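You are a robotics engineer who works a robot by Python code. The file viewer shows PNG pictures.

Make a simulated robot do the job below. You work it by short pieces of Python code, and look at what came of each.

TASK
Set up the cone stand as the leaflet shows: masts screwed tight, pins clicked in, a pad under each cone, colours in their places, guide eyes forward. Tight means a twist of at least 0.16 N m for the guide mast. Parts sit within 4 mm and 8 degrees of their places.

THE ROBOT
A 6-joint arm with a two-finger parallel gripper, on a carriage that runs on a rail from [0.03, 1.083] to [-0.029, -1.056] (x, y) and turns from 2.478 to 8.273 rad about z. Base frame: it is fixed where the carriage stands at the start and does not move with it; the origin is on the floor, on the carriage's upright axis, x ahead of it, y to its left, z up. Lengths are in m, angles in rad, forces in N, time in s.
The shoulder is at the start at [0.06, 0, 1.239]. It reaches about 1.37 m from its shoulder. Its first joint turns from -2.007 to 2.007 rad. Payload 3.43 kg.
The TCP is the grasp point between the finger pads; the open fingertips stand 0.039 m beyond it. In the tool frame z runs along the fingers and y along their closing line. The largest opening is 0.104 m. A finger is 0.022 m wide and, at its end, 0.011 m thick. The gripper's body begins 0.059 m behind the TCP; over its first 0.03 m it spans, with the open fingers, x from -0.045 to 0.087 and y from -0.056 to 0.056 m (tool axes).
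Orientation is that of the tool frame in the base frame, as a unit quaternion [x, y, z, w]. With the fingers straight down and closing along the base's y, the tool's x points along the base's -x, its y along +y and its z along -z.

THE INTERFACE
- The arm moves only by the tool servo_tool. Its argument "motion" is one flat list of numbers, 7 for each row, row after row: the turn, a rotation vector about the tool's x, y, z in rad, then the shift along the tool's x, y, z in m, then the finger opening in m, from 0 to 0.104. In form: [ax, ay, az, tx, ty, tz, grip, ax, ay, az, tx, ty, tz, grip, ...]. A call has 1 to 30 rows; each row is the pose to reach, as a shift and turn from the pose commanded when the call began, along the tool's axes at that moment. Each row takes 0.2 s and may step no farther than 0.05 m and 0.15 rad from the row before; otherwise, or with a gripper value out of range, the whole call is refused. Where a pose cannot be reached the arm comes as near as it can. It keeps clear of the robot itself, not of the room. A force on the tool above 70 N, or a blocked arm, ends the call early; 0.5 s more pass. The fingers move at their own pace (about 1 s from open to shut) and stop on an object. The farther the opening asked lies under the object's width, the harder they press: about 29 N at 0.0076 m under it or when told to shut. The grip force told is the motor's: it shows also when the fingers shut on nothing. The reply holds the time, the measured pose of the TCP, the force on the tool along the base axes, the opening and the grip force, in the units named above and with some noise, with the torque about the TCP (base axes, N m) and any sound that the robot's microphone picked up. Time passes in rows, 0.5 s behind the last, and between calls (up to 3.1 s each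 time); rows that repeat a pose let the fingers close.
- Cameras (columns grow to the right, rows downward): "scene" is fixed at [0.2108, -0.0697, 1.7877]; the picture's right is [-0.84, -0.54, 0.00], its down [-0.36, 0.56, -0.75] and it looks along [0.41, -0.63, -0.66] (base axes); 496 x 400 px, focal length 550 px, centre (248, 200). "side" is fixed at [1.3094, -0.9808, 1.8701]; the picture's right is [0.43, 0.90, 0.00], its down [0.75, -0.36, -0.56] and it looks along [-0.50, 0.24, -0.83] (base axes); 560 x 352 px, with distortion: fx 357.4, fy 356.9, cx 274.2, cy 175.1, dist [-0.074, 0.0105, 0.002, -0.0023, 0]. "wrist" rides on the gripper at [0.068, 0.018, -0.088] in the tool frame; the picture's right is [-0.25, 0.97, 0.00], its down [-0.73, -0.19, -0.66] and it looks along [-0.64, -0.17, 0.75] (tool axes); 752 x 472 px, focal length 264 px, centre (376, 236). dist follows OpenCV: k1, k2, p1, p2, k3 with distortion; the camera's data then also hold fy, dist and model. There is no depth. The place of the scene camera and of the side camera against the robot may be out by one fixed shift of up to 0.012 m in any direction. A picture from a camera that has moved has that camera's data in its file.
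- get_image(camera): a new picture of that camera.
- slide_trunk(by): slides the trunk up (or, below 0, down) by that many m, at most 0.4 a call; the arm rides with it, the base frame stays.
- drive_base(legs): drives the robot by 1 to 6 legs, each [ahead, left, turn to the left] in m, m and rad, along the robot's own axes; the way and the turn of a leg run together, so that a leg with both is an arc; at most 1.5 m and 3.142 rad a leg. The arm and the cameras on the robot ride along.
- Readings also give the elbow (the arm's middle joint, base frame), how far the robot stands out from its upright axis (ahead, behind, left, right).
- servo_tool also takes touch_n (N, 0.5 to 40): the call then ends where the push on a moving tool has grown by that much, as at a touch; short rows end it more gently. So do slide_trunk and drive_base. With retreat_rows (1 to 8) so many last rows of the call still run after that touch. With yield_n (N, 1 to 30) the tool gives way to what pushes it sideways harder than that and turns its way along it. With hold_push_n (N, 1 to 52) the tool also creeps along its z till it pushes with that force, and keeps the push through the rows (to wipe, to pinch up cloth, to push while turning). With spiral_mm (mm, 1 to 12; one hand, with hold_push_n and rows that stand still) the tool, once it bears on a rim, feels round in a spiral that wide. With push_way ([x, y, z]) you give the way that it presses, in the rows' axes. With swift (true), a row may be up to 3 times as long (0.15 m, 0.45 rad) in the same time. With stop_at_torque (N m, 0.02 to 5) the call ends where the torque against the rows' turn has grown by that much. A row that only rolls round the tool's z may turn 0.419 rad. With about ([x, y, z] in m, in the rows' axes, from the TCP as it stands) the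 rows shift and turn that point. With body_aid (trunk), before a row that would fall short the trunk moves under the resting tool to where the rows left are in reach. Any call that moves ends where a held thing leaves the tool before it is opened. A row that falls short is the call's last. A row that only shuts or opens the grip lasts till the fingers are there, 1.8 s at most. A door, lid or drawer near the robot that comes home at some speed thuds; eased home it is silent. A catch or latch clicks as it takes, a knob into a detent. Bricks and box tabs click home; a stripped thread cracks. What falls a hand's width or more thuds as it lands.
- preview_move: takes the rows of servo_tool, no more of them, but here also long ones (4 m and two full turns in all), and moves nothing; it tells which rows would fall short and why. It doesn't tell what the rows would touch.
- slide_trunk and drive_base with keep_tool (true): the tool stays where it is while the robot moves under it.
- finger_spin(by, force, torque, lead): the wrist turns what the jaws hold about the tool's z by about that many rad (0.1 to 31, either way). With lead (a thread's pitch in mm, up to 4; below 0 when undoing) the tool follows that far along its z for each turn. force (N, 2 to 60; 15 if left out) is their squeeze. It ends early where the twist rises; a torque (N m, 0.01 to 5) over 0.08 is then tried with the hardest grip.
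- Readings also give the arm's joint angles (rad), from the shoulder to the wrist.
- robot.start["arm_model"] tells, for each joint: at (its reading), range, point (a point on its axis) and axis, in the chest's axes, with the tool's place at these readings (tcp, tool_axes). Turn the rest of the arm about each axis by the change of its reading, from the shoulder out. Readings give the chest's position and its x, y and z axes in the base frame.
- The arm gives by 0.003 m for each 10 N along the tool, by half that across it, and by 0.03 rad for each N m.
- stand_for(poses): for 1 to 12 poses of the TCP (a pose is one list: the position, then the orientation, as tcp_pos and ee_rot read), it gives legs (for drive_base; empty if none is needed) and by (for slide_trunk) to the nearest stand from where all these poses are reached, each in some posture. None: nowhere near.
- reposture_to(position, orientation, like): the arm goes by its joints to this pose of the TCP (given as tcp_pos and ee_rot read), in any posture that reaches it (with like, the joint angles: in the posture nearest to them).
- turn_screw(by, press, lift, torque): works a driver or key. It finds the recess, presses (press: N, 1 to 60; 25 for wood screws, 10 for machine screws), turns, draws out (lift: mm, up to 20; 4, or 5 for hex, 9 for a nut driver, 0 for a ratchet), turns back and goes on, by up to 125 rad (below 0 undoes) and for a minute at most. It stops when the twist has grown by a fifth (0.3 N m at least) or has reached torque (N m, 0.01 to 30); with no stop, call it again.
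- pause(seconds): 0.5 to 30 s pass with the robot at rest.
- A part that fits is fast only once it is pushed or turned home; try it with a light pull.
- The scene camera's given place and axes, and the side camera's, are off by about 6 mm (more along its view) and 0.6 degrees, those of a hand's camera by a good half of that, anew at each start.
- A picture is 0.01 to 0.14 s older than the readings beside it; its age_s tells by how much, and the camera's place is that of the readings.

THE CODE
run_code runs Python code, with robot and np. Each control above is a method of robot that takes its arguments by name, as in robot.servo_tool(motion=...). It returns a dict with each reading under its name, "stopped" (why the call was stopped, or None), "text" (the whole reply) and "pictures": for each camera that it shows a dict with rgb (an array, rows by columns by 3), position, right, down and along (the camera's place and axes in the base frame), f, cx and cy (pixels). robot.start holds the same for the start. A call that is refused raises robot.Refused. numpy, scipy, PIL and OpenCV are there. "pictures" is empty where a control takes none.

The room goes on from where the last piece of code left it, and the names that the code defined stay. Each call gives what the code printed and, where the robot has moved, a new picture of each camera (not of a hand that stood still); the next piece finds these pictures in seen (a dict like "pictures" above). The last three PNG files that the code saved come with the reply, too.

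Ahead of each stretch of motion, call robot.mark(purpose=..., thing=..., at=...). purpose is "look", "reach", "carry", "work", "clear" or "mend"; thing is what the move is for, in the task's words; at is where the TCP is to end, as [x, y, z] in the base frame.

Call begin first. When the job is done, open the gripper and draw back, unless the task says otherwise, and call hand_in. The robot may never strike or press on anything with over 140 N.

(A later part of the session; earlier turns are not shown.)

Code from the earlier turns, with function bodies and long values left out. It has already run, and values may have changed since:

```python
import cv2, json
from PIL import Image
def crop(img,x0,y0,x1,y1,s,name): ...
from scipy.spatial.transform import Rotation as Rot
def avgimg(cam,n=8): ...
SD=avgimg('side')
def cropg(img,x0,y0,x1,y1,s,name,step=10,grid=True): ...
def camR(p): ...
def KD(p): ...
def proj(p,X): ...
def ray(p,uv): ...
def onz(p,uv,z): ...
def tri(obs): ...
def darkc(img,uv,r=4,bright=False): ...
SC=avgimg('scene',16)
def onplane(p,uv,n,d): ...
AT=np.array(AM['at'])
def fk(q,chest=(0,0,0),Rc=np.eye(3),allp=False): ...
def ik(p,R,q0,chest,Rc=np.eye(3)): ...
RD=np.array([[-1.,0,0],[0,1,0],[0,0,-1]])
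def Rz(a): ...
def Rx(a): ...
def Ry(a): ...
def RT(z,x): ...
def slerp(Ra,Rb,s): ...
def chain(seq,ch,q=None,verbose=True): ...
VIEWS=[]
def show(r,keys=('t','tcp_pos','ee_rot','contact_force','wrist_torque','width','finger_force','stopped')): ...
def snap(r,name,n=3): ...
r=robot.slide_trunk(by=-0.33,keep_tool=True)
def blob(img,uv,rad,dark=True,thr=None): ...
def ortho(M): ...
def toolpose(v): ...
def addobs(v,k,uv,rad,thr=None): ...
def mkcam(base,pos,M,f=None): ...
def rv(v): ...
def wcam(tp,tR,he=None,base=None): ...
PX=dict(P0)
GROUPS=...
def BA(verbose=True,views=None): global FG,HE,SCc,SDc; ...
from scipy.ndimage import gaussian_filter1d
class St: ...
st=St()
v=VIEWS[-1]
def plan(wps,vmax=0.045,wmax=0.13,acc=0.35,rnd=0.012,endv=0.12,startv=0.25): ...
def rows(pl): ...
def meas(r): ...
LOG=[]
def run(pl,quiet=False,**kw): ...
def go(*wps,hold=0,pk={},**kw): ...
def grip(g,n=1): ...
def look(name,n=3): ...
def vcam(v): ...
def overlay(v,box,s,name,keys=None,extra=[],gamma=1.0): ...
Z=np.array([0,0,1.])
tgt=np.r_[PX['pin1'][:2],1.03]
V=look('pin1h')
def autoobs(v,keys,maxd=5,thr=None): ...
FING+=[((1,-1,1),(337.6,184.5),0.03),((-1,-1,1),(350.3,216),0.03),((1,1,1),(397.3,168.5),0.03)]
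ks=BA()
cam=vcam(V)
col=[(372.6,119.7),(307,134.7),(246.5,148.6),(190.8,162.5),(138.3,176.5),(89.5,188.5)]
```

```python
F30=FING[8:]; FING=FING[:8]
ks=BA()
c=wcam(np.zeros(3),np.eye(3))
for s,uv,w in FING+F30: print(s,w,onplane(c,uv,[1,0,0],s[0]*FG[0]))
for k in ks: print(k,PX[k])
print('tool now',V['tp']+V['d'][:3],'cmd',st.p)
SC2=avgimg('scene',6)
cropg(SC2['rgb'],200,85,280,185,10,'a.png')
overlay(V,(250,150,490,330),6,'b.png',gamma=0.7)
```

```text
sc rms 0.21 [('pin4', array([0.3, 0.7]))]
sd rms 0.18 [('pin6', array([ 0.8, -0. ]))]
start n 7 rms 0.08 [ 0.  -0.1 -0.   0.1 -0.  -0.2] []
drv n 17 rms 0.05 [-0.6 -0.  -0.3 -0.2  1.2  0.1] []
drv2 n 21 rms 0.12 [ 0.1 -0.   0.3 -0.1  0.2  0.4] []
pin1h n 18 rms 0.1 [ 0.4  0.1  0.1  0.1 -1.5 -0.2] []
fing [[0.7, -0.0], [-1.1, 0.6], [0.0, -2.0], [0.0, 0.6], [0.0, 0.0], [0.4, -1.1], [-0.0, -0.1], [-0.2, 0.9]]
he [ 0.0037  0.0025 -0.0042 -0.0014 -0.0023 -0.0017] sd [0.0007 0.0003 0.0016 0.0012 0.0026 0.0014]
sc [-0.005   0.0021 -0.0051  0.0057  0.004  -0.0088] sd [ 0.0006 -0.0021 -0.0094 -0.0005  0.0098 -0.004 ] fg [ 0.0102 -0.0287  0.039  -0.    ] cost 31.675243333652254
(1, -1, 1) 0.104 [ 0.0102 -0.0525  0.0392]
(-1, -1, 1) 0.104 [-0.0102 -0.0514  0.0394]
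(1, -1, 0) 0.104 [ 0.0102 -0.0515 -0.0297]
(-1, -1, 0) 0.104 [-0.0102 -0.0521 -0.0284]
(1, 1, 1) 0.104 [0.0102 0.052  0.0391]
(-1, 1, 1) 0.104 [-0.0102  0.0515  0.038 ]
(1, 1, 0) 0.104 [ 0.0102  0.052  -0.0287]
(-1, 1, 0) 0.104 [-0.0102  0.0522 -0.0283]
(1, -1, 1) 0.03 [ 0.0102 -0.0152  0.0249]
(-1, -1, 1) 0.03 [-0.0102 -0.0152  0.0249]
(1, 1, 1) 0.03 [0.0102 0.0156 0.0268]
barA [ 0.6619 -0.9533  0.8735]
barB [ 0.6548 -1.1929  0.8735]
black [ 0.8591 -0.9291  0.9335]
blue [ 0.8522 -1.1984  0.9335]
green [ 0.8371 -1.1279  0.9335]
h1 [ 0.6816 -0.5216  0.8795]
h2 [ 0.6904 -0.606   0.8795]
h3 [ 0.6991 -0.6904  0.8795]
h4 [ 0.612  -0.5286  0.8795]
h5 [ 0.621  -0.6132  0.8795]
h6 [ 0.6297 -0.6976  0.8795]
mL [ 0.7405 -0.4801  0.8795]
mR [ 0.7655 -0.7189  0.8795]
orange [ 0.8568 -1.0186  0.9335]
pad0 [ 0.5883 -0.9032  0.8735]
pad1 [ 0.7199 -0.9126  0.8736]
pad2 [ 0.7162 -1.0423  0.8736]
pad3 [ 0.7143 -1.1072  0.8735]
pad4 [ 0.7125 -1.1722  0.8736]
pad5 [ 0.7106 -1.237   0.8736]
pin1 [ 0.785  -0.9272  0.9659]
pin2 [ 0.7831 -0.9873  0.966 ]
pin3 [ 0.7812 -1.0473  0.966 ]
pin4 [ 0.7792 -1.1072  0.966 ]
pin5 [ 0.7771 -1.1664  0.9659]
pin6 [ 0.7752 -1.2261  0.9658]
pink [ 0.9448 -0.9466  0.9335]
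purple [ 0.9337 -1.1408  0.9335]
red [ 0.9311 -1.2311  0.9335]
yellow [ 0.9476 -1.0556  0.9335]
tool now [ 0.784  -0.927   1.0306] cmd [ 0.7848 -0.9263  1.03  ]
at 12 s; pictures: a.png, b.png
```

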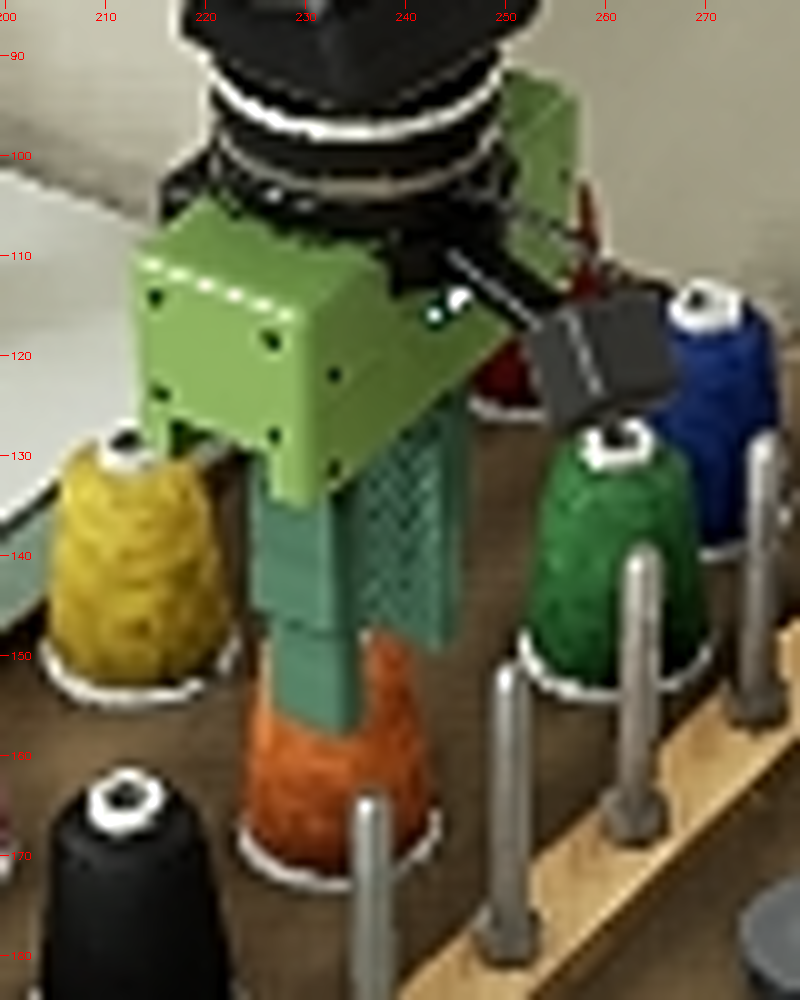

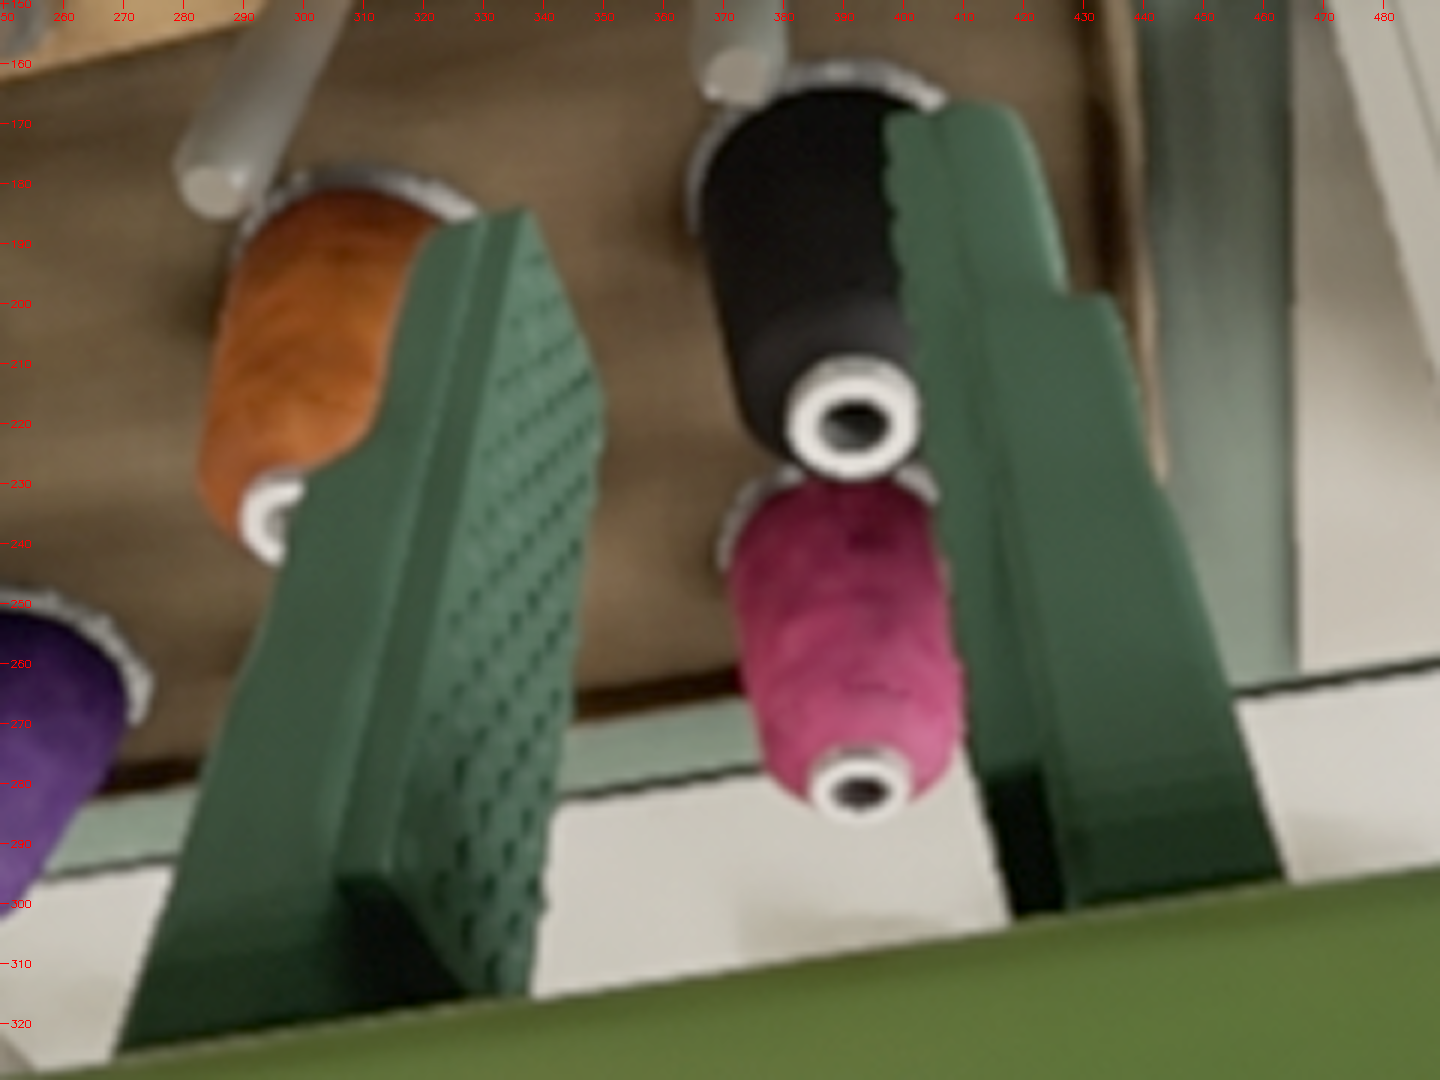

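```python
def sync(v):
    d=v.get('d',np.zeros(6)); st.p=v['tp']+d[:3]
def mark(purpose,thing,at): robot.mark(purpose=purpose,thing=thing,at=[round(float(x),4) for x in at])
sync(V)
ZG=0.950
g=np.r_[PX['pin1'][:2],ZG]
mark('reach','first pin',g)
go((g+0.04*Z,RD,0.03),(g,RD,0.022),pk=dict(vmax=0.03))
grip(0.0)
V=look('pin1g')
overlay(V,(250,100,500,330),5,'a.png',keys=['pin1'],gamma=0.8)
```

```text
t=13.9 n=6 p=[ 0.7856 -0.9283  0.9509] err_mm=[ 0.6 -1.1  0.9] err_mrad=[ 2.3  1.1 -1.9] F=[0.0, -0.3, 1.4] T=[-0.02, 0.0, -0.03] w=0.022 ff=0.0 stop=None
   >> joints allow a turn about the tool's z of: [3.142, -2.793]
t=14.7 n=1 p=[ 0.7856 -0.9282  0.9508] err_mm=[ 0.6 -1.   0.8] err_mrad=[ 2.7  1.  -2. ] F=[0.8, 0.4, -0.6] T=[0.02, -0.02, -0.01] w=0.01 ff=28.9 stop=None
   >> mean force: [0.04, 0.31, -0.22]
   >> joints allow a turn about the tool's z of: [3.142, -2.793]
at 15 s; pictures: scene, wrist, side, a.png
```

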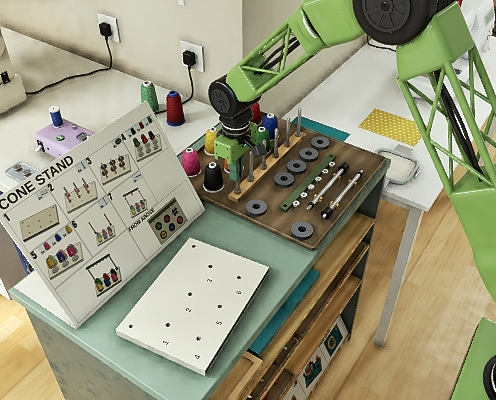

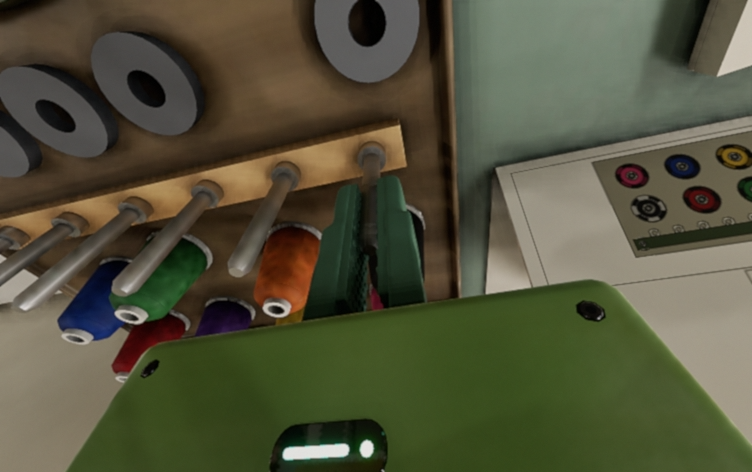

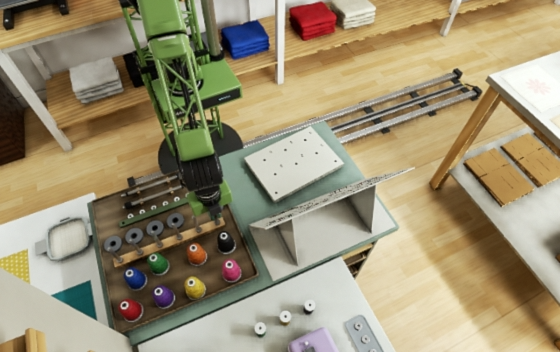

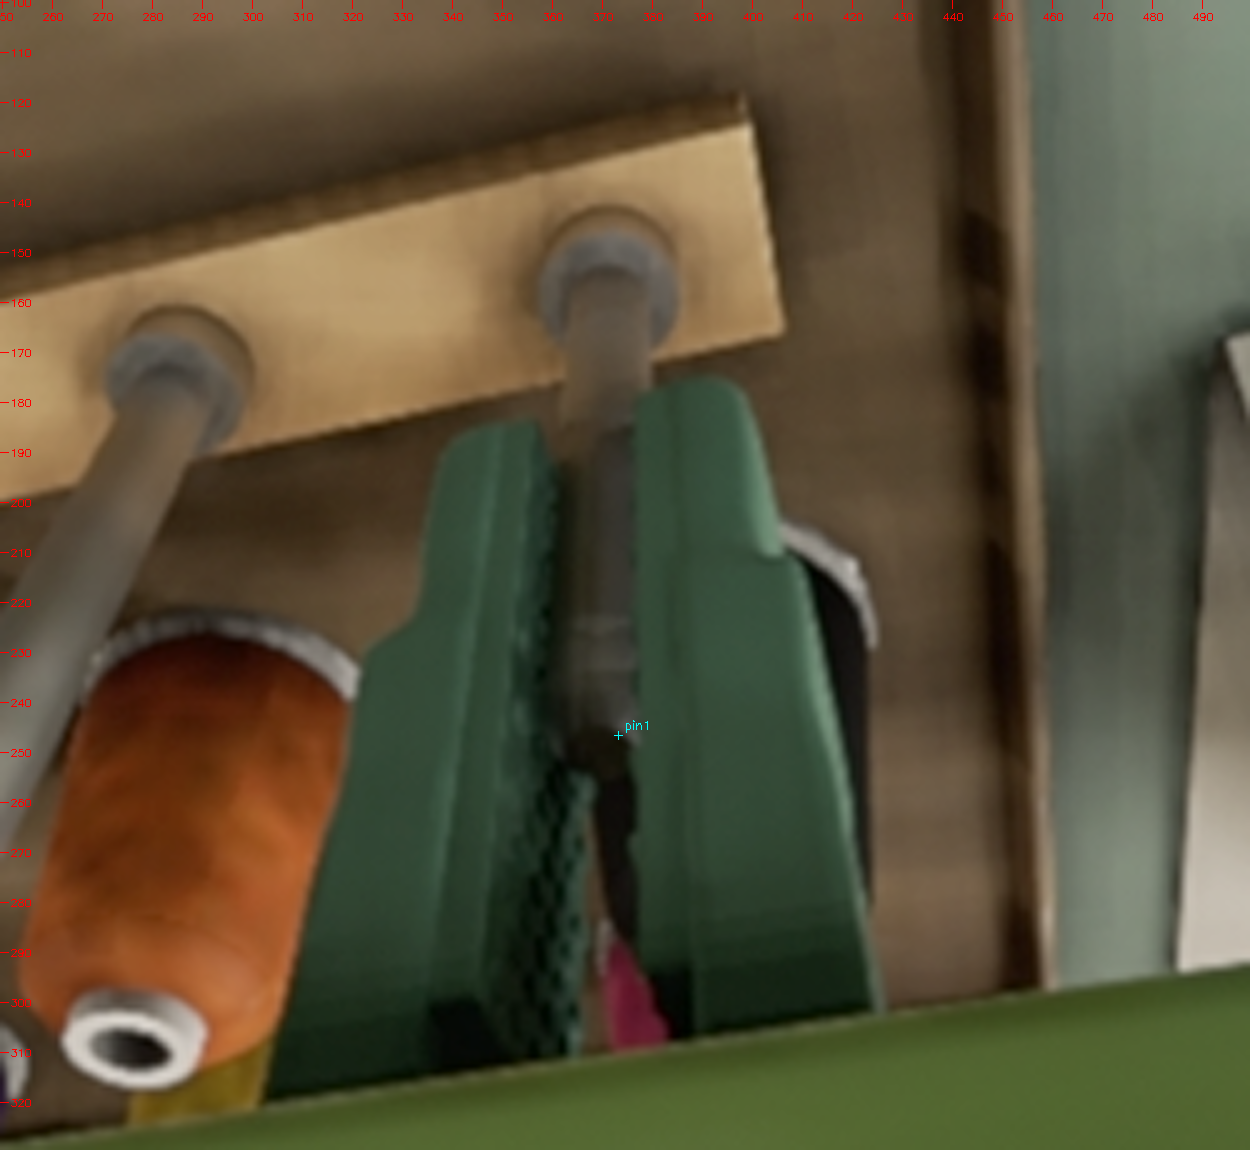

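```python
autoobs(V,['pad2','pad3'],thr=0.7)
for k,uv in {'orange':(276,308.5),'green':(130,315),'blue':(76,338)}.items(): print(k,addobs(V,k,uv,6,thr=0.5))
h=np.r_[PX['h1'][:2],0.977]
mark('carry','pin into hole 1',h-0.026*Z)
go((st.p+0.045*Z,RD,0),(h+0.022*Z,RD,0),(h,RD,0),pk=dict(rnd=0.008))
V=look('h1h')
overlay(V,(200,0,600,300),4,'a.png',keys=GROUPS[0])
overlay(V,(330,110,420,200),12,'b.png',keys=GROUPS[0])
```

```text
pad2 [-2.3 -0.4] 1.21 78 True
   pad3 [-2.5 -0.1] 1.21 79 True
orange (array([276.2931, 309.522 ]), np.float64(5.120137037464733), np.float32(157.82745))
green (array([131.4705, 317.1018]), np.float64(4.03713523318261), np.float32(124.66177))
blue (array([ 77.228 , 339.2329]), np.float64(3.1915382432114616), np.float32(108.74936))
t=17.2 n=13 p=[ 0.7032 -0.5937  0.9965] err_mm=[ 21.6 -72.1  19.5] err_mrad=[ 1.6  1.3 -3.6] F=[-0.9, 1.1, -0.5] T=[0.0, -0.03, 0.04] w=0.01 ff=29.2 stop=None
   >> out of reach, approached as far as the arm can: row 10 (row 10: the arm would meet the robot's body; short by 0.029 m and 0.0 rad)
   >> joints allow a turn about the tool's z of: [2.618, -3.316]
at 17 s; pictures: scene, wrist, side, a.png, b.png
```

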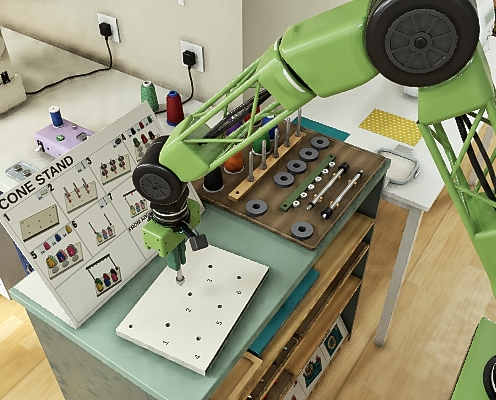

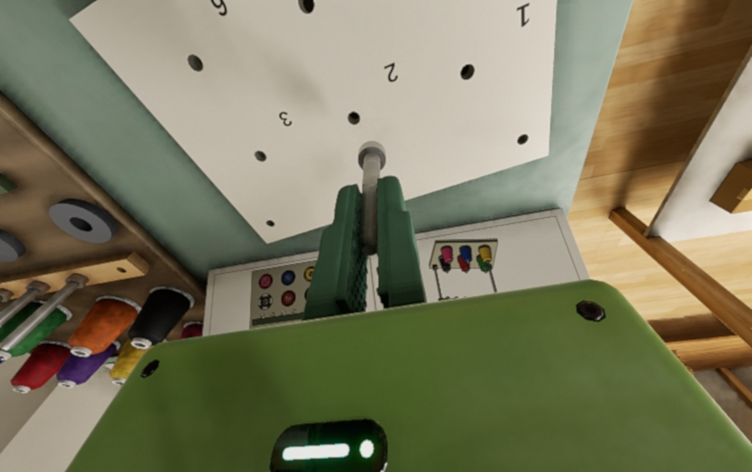

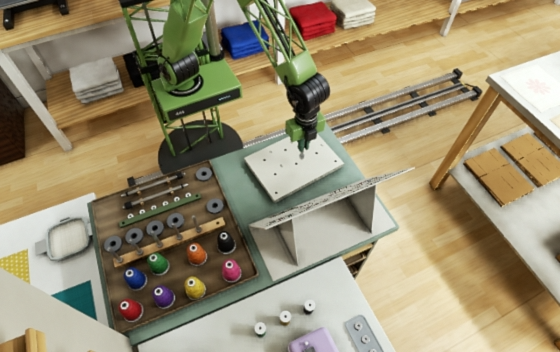

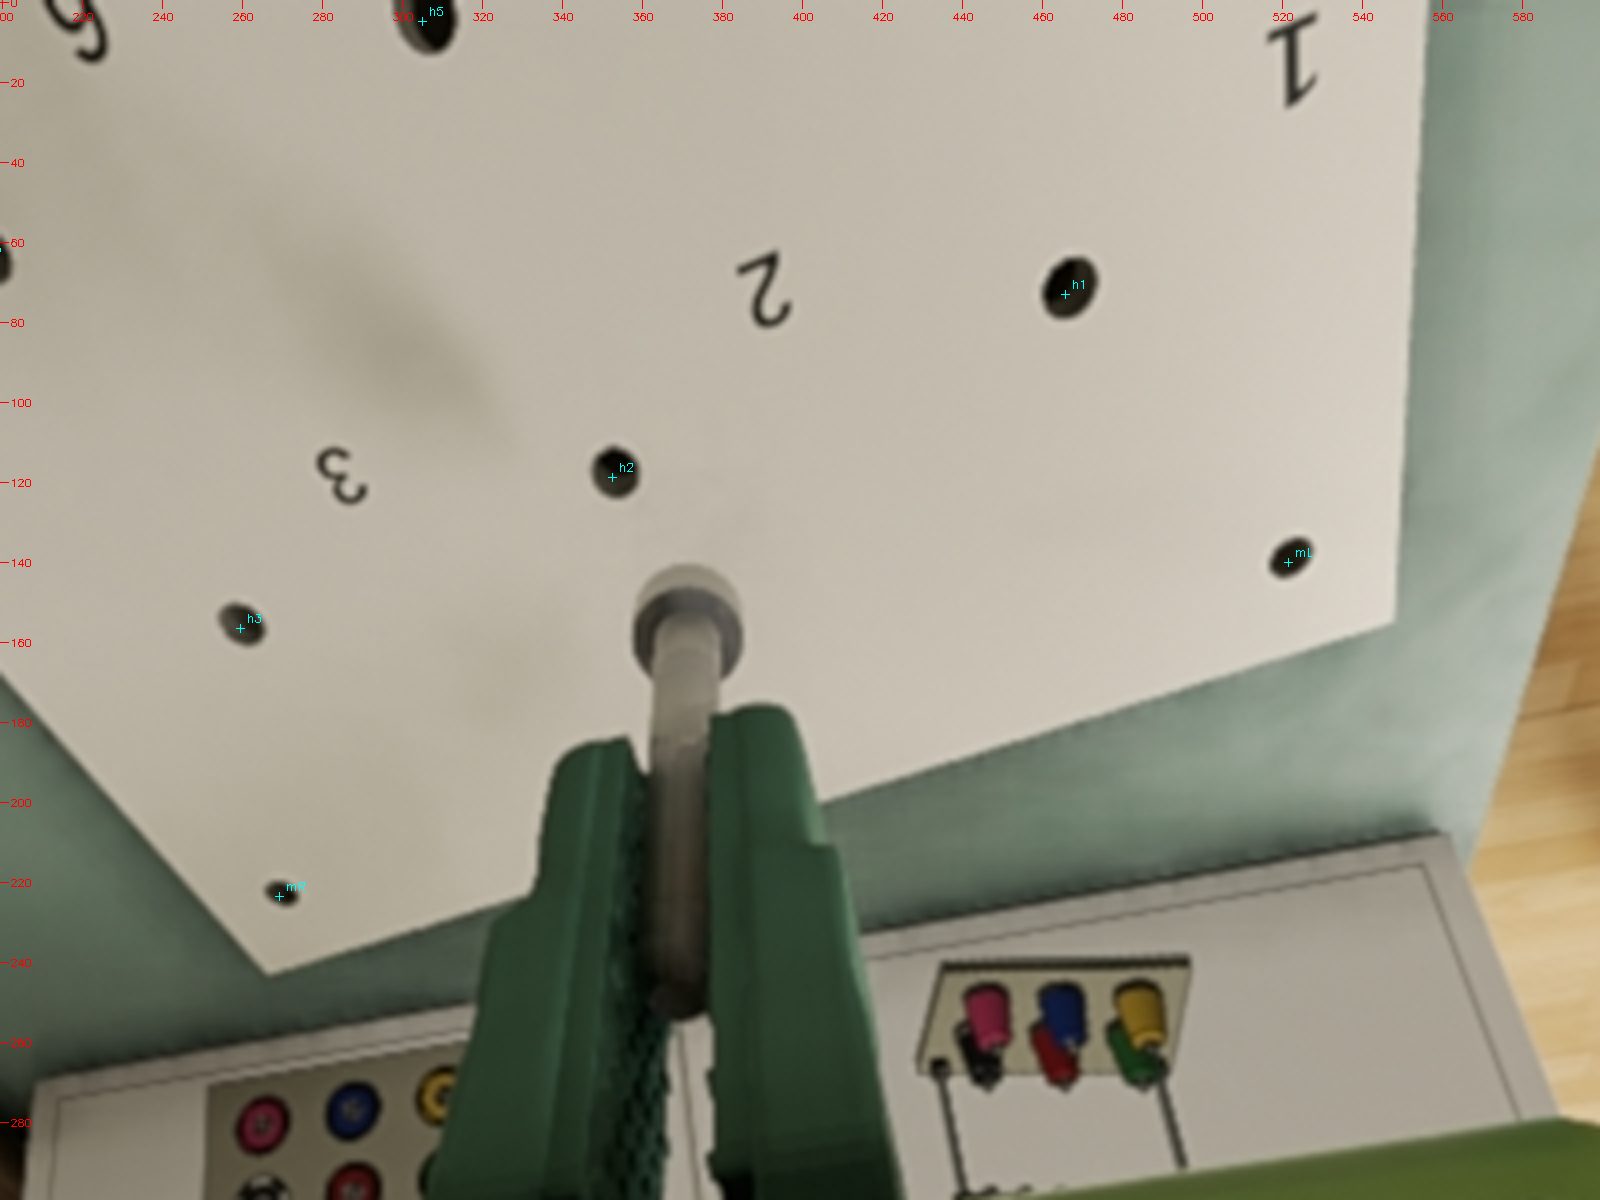

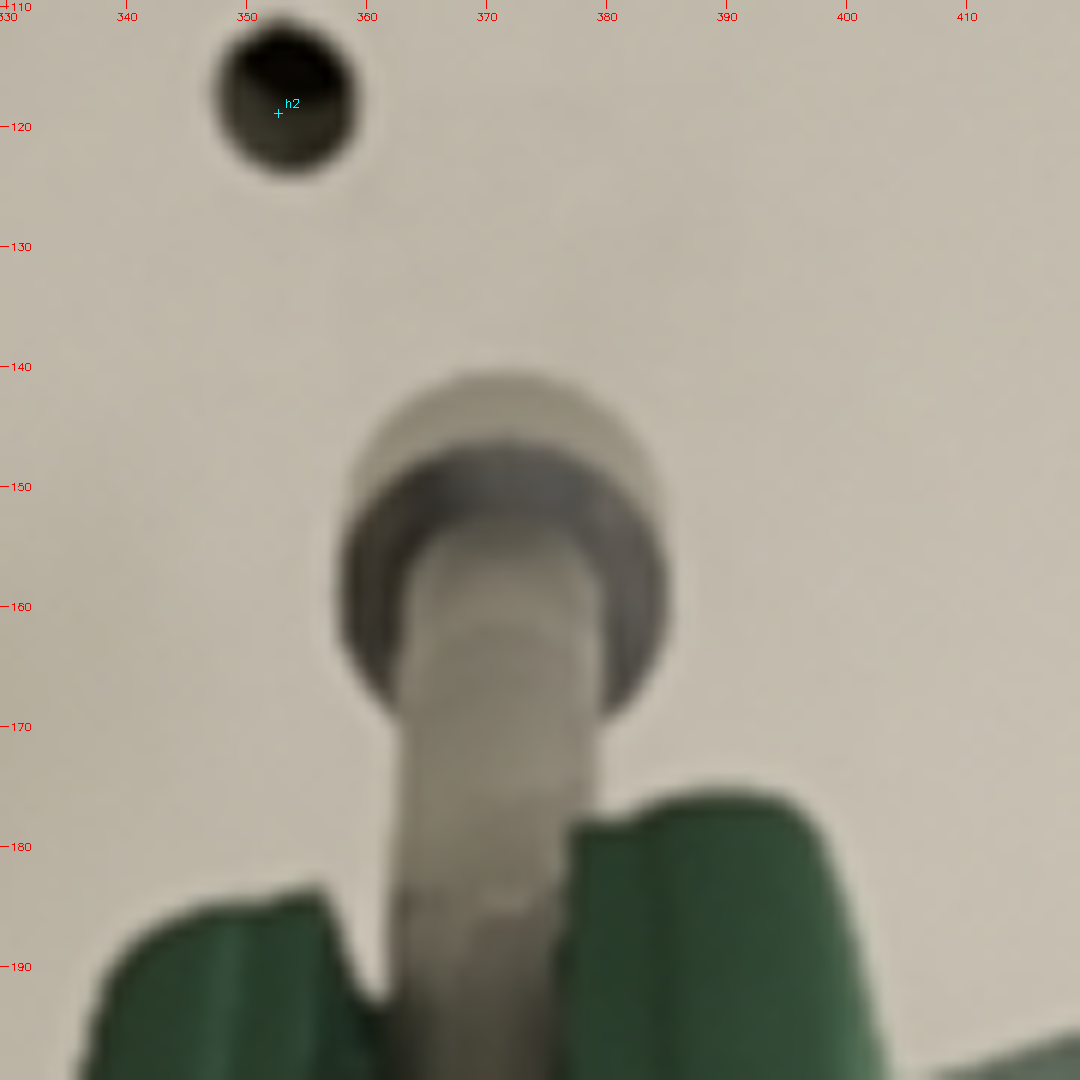

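```python
print(st.r['text'])
V['cmd']=None
autoobs(V,['h1','h2','h3','h6','mL','mR','pad1'],thr=0.7)
ks=BA(False); sync(V); st.R=RD
def pv(*wps):
    r=robot.preview_move(motion=rows([(np.array(p,float),R,st.g) for p,R in wps])); return r['text']
for k in GROUPS[0]:
    print(k,pv((np.r_[PX[k][:2],0.99],RD),(np.r_[PX[k][:2],0.92],RD)))
for k in ['red','pad5','pad0','pin6','pink']:
    print(k,pv((np.r_[PX[k][:2],0.99],RD),(np.r_[PX[k][:2],0.92],RD)))
SD2=avgimg('side',4); cropg(SD2['rgb'],100,0,350,200,5,'a.png')
```

```text
t: 17.2
tcp_pos: [0.7026, -0.5946, 0.9964]
ee_rot: [0.002, 1.0, 0.001, -0.001]
contact_force: [-0.9, 1.1, -0.5]
wrist_torque: [0.0, -0.03, 0.04]
width: 0.01
finger_force: 29.2
joint angles: [-0.312, 0.463, 0.0, 1.908, 0.003, 0.771, 0.325]
elbow: [0.3671, -0.7067, 1.5084]
out of reach, approached as far as the arm can: row 10 (row 10: the arm would meet the robot's body; short by 0.029 m and 0.0 rad)
joints allow a turn about the tool's z of: [2.618, -3.316]
trunk travel left (down, up): [-0.524, 0.466]
robot x, y, heading: [-0.0233, -0.8205, 0.013]
stands out: [0.799, 0.3, 2.137, 0.472]
chest position: [-0.023, -0.82, 0.9111]
chest axes: [[0.9999, 0.0112, 0.0], [-0.0112, 0.9999, 0.0], [0.0, 0.0, 1.0]]
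   h1 [ 1.  -1.5] 1.12 192 True
   h2 [ 0.7 -1.2] 1.12 182 True
   h3 [ 0.5 -0.9] 1.13 158 True
   h6 [ 0.3 -1.6] 1.15 153 True
   mL [ 0.7 -1.1] 1.0 187 True
   mR [ 0.5 -0.7] 0.98 159 True
   pad1 [-0.5 -0.5] 1.2 90 True
h1 would fall short: row 1, 2 (row 1: the arm would meet the robot's body; short by 0.076 m and 0.0 rad; no clear posture reaches the last pose from here; it does with the tool turned by [0.367, 0.367, 0.0] rad about the base axes; with body_aid the robot looks for a place from which the rows are in reach)
h2 every row is in reach
h3 every row is in reach
h4 would fall short: row 1, 2 (row 1: the arm would meet the robot's body; short by 0.112 m and 0.0 rad; no clear posture reaches the last pose from here; it does with the tool turned by [0.367, 0.367, 0.0] rad about the base axes; with body_aid the robot looks for a place from which the rows are in reach)
h5 would fall short: row 1, 2 (row 1: the arm would meet the robot's body; short by 0.077 m and 0.0 rad; the last pose is in reach with the trunk moved by 0.05 m; with body_aid the robot looks for a place from which the rows are in reach)
h6 every row is in reach
mL would fall short: row 1, 2 (row 1: the arm would meet the robot's body; short by 0.119 m and 0.0 rad; no clear posture reaches the last pose from here; it does with the tool turned by [0.367, 0.367, 0.0] rad about the base axes; with body_aid the robot looks for a place from which the rows are in reach)
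mR every row is in reach
red would fall short: row 1, 2 (row 1: the arm would meet the robot's body; short by 0.163 m and 0.0 rad; no clear posture reaches the last pose from here; with body_aid the robot looks for a place from which the rows are in reach)
pad5 would fall short: row 1, 2 (row 1: the arm would meet the robot's body; short by 0.213 m and 0.0 rad; no clear posture reaches the last pose from here; with body_aid the robot looks for a place from which the rows are in reach)
pad0 every row is in reach
pin6 would fall short: row 1, 2 (row 1: the arm would meet the robot's body; short by 0.189 m and 0.0 rad; no clear posture reaches the last pose from here; with body_aid the robot looks for a place from which the rows are in reach)
pink every row is in reach
at 17 s; pictures: scene, wrist, side, a.png
```

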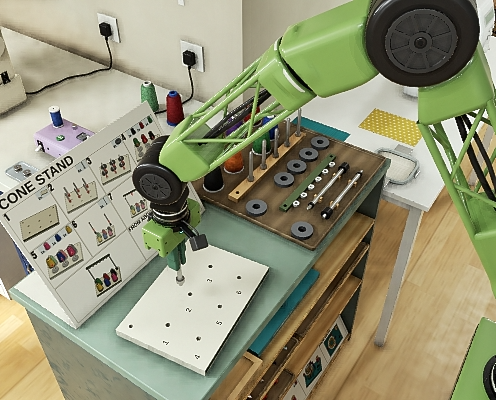

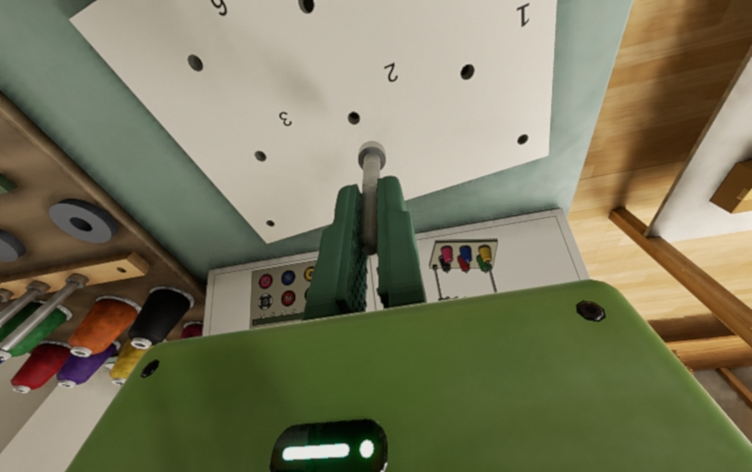

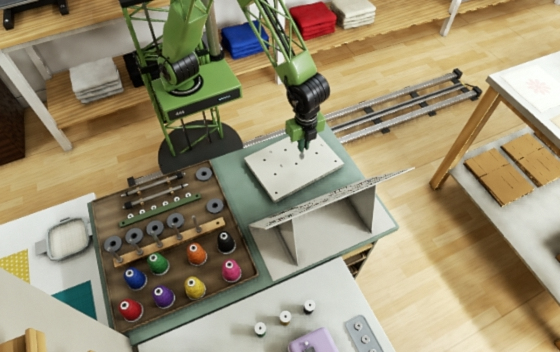

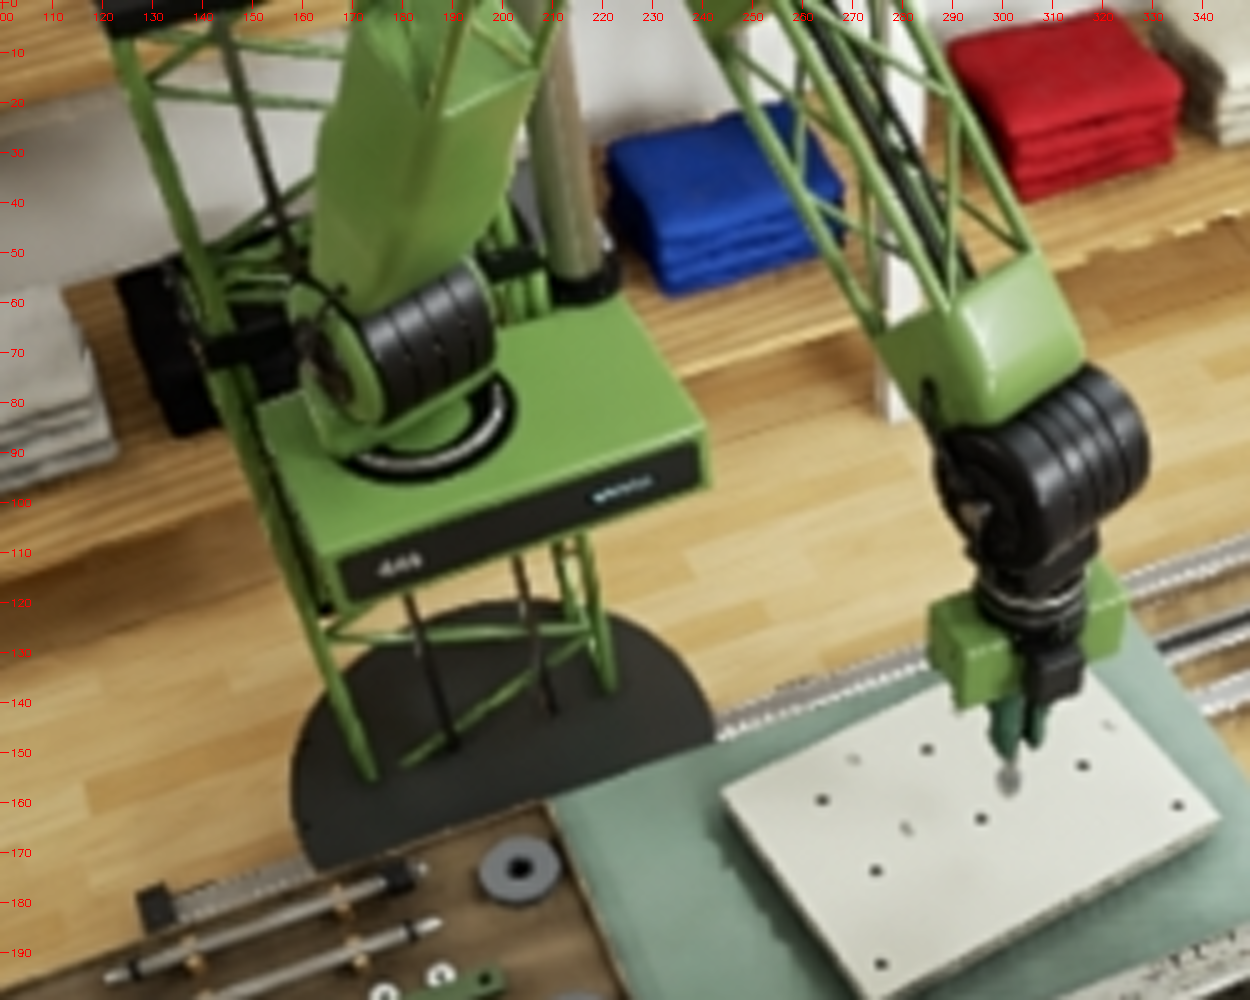

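```python
import re,time
CH=np.array([-0.023,-0.82,0.911]); RC=Rz(0.0113)
def okp(p,R): return 'every row' in pv((p,R))
t0=time.time()
for rad in (0.55,0.65,0.75,0.9,1.05):
  for z in (0.92,1.1):
    out=[]
    for sg in(1,-1):
        lo,hi=0.1,1.0
        for it in range(6):
            a=(lo+hi)/2; p=CH+RC@np.array([0.06+rad*np.cos(a),sg*rad*np.sin(a),0]); p[2]=z
            if okp(p,RD): lo=a
            else: hi=a
        out.append(round(sg*lo,2))
    p=CH+RC@np.array([0.06+rad,0,0]); p[2]=z
    print(rad,z,out,ik(p,RD,AT,CH,RC)[0].round(2))
print(time.time()-t0)
def PQ(k,z): return [float(PX[k][0]),float(PX[k][1]),z,0,1,0,0]
for ks_ in (['h1','h4','pin6'],['h4','pad5'],['h4','red'],['h1','h4','pin1','pin2'],['h2','h5','pin3','pin4'],['h3','h6','pin5','pin6'],['h1','h4']):
    print(ks_,robot.stand_for(poses=[PQ(k,z) for k in ks_ for z in(0.93,1.0)])['text'].replace('\n',' '))
```

```text
0.55 0.92 [0.31, -0.31] [-0.    0.4   0.    2.3  -0.    0.45  0.01]
0.55 1.1 [0.31, -0.31] [-0.    0.18  0.    2.1  -0.    0.86  0.01]
0.65 0.92 [0.31, -0.31] [-0.    0.49  0.    2.09 -0.    0.56  0.01]
0.65 1.1 [0.31, -0.3] [-0.    0.31  0.    1.91 -0.    0.93  0.01]
0.75 0.92 [0.31, -0.31] [-0.    0.59  0.    1.86 -0.    0.69  0.01]
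0.75 1.1 [0.31, -0.31] [-0.    0.44  0.    1.69 -0.    1.02  0.01]
0.9 0.92 [0.31, -0.31] [-0.    0.76  0.    1.47 -0.    0.91  0.01]
0.9 1.1 [0.31, -0.31] [-0.    0.65  0.    1.28 -0.    1.21  0.01]
1.05 0.92 [0.31, -0.31] [-0.    0.99  0.    0.93 -0.    1.22  0.01]
1.05 1.1 [0.31, -0.31] [-0.    0.95  0.    0.63 -0.    1.56  0.01]
19.569326639175415
['h1', 'h4', 'pin6'] legs: None by: None
['h4', 'pad5'] legs: [[0.0033, 0.0749, 0.0], [0.0, 0.0, 0.524]] by: 0.1
['h4', 'red'] legs: [[-0.0069, -0.1877, 0.0], [0.0, 0.0, -0.524]] by: 0.2
['h1', 'h4', 'pin1', 'pin2'] legs: [[0.0033, 0.0749, 0.0]] by: 0.1
['h2', 'h5', 'pin3', 'pin4'] legs: [[-0.0008, -0.0292, 0.0]] by: 0.1
['h3', 'h6', 'pin5', 'pin6'] legs: [[0.0033, 0.0749, 0.0], [0.0, 0.0, -0.262]] by: 0.1
['h1', 'h4'] legs: [[0.0044, 0.104, 0.0]] by: 0.0
at 17 s; pictures: scene, wrist, side
```

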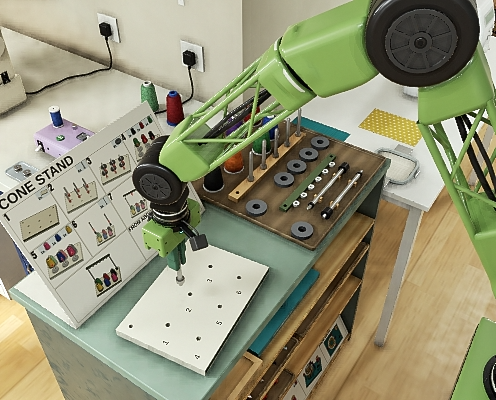

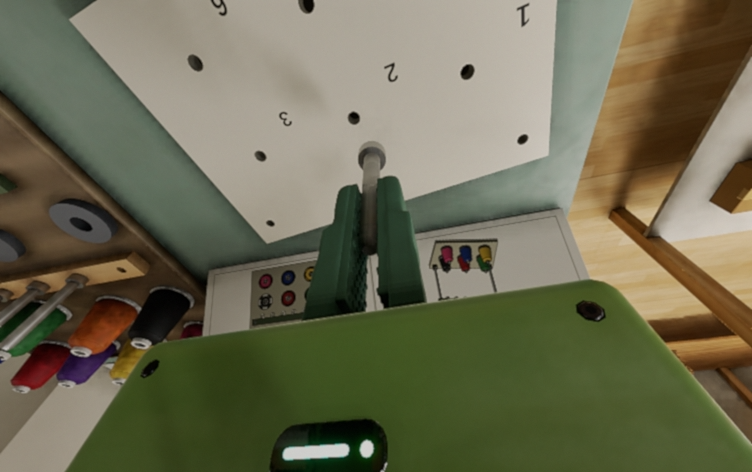

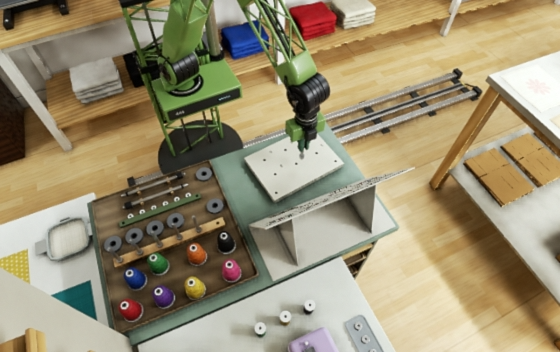

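```python
for z in (0.95,1.25):
  for a in (0.33,0.35,0.37,0.39,0.41,0.45,0.5,0.6,0.8,0.9,1.0,1.1,1.3,1.6,-0.35,-0.38,-0.41,-0.5):
    p=CH+RC@np.array([0.06+0.72*np.cos(a),0.72*np.sin(a),0]); p[2]=z
    t=pv((p,RD)); t=re.sub(r'with body_aid.*','',t); t=t[t.find('rad;')+4:]
    print(z,a,t,'|',robot.stand_for(poses=[[float(x) for x in p]+[0,1,0,0]])['text'].replace('\n',' '))
```

```text
0.95 0.33  the last pose is in reach with the trunk moved by 0.05 m;  | legs: [[0.0018, 0.0369, 0.0]] by: 0.0
0.95 0.35  the last pose is in reach with the trunk moved by 0.05 m;  | legs: [[0.0018, 0.0369, 0.0]] by: 0.0
0.95 0.37  the last pose is in reach with the trunk moved by 0.05 m;  | legs: [] by: 0.1
0.95 0.39  no clear posture reaches the last pose from here; it does with the tool turned by [0.262, 0.0, 0.0] rad about the base axes;  | legs: [[0.0033, 0.0749, 0.0]] by: 0.0
0.95 0.41  no clear posture reaches the last pose from here; it does with the tool turned by [0.367, 0.367, 0.0] rad about the base axes;  | legs: [[0.0033, 0.0749, 0.0]] by: 0.0
0.95 0.45  no clear posture reaches the last pose from here; it does with the tool turned by [0.367, 0.367, 0.0] rad about the base axes;  | legs: [[0.0044, 0.104, 0.0]] by: 0.0
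0.95 0.5  no clear posture reaches the last pose from here;  | legs: [[0.0, 0.0, 0.262]] by: 0.0
0.95 0.6  no clear posture reaches the last pose from here;  | legs: [[0.0018, 0.0369, 0.0], [0.0, 0.0, 0.262]] by: 0.0
0.95 0.8  no clear posture reaches the last pose from here;  | legs: [[0.0, 0.0, 0.524]] by: 0.0
0.95 0.9  no clear posture reaches the last pose from here;  | legs: [[-0.0008, -0.0292, 0.0], [0.0, 0.0, -0.262]] by: 0.1
0.95 1.0  no clear posture reaches the last pose from here;  | legs: [[0.0, 0.0, -0.262]] by: 0.1
0.95 1.1  no clear posture reaches the last pose from here;  | legs: [[0.0, 0.0, -0.262]] by: 0.0
0.95 1.3  the last pose is in reach with the trunk moved by 0.05 m;  | legs: [] by: 0.1
0.95 1.6  another posture of the arm reaches the last pose;  | legs: [] by: 0.0
0.95 -0.35  the last pose is in reach with the trunk moved by 0.05 m;  | legs: [[-0.0008, -0.0292, 0.0]] by: 0.0
0.95 -0.38  no clear posture reaches the last pose from here; it does with the tool turned by [-0.262, 0.0, 0.0] rad about the base axes;  | legs: [[-0.002, -0.0603, 0.0]] by: 0.0
0.95 -0.41  no clear posture reaches the last pose from here; it does with the tool turned by [-0.524, 0.0, 0.0] rad about the base axes;  | legs: [[-0.0011, -0.0379, 0.0]] by: 0.1
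0.95 -0.5  no clear posture reaches the last pose from here;  | legs: [[0.0, 0.0, -0.262]] by: 0.0
1.25 0.33  the last pose is in reach with the trunk moved by 0.05 m;  | legs: [[0.0018, 0.0369, 0.0]] by: 0.0
1.25 0.35  the last pose is in reach with the trunk moved by 0.05 m;  | legs: [[0.0018, 0.0369, 0.0]] by: 0.0
1.25 0.37  the last pose is in reach with the trunk moved by 0.05 m;  | legs: [] by: 0.1
1.25 0.39  no clear posture reaches the last pose from here; it does with the tool turned by [0.262, 0.0, 0.0] rad about the base axes;  | legs: [[0.0033, 0.0749, 0.0]] by: 0.0
1.25 0.41  no clear posture reaches the last pose from here; it does with the tool turned by [0.367, 0.367, 0.0] rad about the base axes;  | legs: [[0.0033, 0.0749, 0.0]] by: 0.0
1.25 0.45  no clear posture reaches the last pose from here; it does with the tool turned by [0.367, 0.367, 0.0] rad about the base axes;  | legs: [[0.0044, 0.104, 0.0]] by: 0.0
1.25 0.5  no clear posture reaches the last pose from here;  | legs: [[0.0, 0.0, 0.262]] by: 0.0
1.25 0.6  no clear posture reaches the last pose from here;  | legs: [[0.0018, 0.0369, 0.0], [0.0, 0.0, 0.262]] by: 0.0
1.25 0.8  no clear posture reaches the last pose from here;  | legs: [[0.0, 0.0, 0.524]] by: 0.0
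1.25 0.9  no clear posture reaches the last pose from here;  | legs: [[-0.0008, -0.0292, 0.0], [0.0, 0.0, -0.262]] by: 0.1
1.25 1.0  no clear posture reaches the last pose from here;  | legs: [[0.0, 0.0, -0.262]] by: 0.1
1.25 1.1  no clear posture reaches the last pose from here;  | legs: [[0.0, 0.0, -0.262]] by: 0.2
1.25 1.3  the last pose is in reach with the trunk moved by 0.05 m;  | legs: [] by: 0.1
1.25 1.6  the last pose is in reach with the trunk moved by 0.3 m;  | legs: [] by: 0.3
1.25 -0.35  the last pose is in reach with the trunk moved by 0.05 m;  | legs: [[-0.0008, -0.0292, 0.0]] by: 0.0
1.25 -0.38  no clear posture reaches the last pose from here; it does with the tool turned by [-0.262, 0.0, 0.0] rad about the base axes;  | legs: [[-0.002, -0.0603, 0.0]] by: 0.0
1.25 -0.41  no clear posture reaches the last pose from here; it does with the tool turned by [-0.524, 0.0, 0.0] rad about the base axes;  | legs: [[-0.0011, -0.0379, 0.0]] by: 0.1
1.25 -0.5  no clear posture reaches the last pose from here;  | legs: [[0.0, 0.0, -0.262]] by: 0.0
at 17 s; pictures: scene, wrist, side
```

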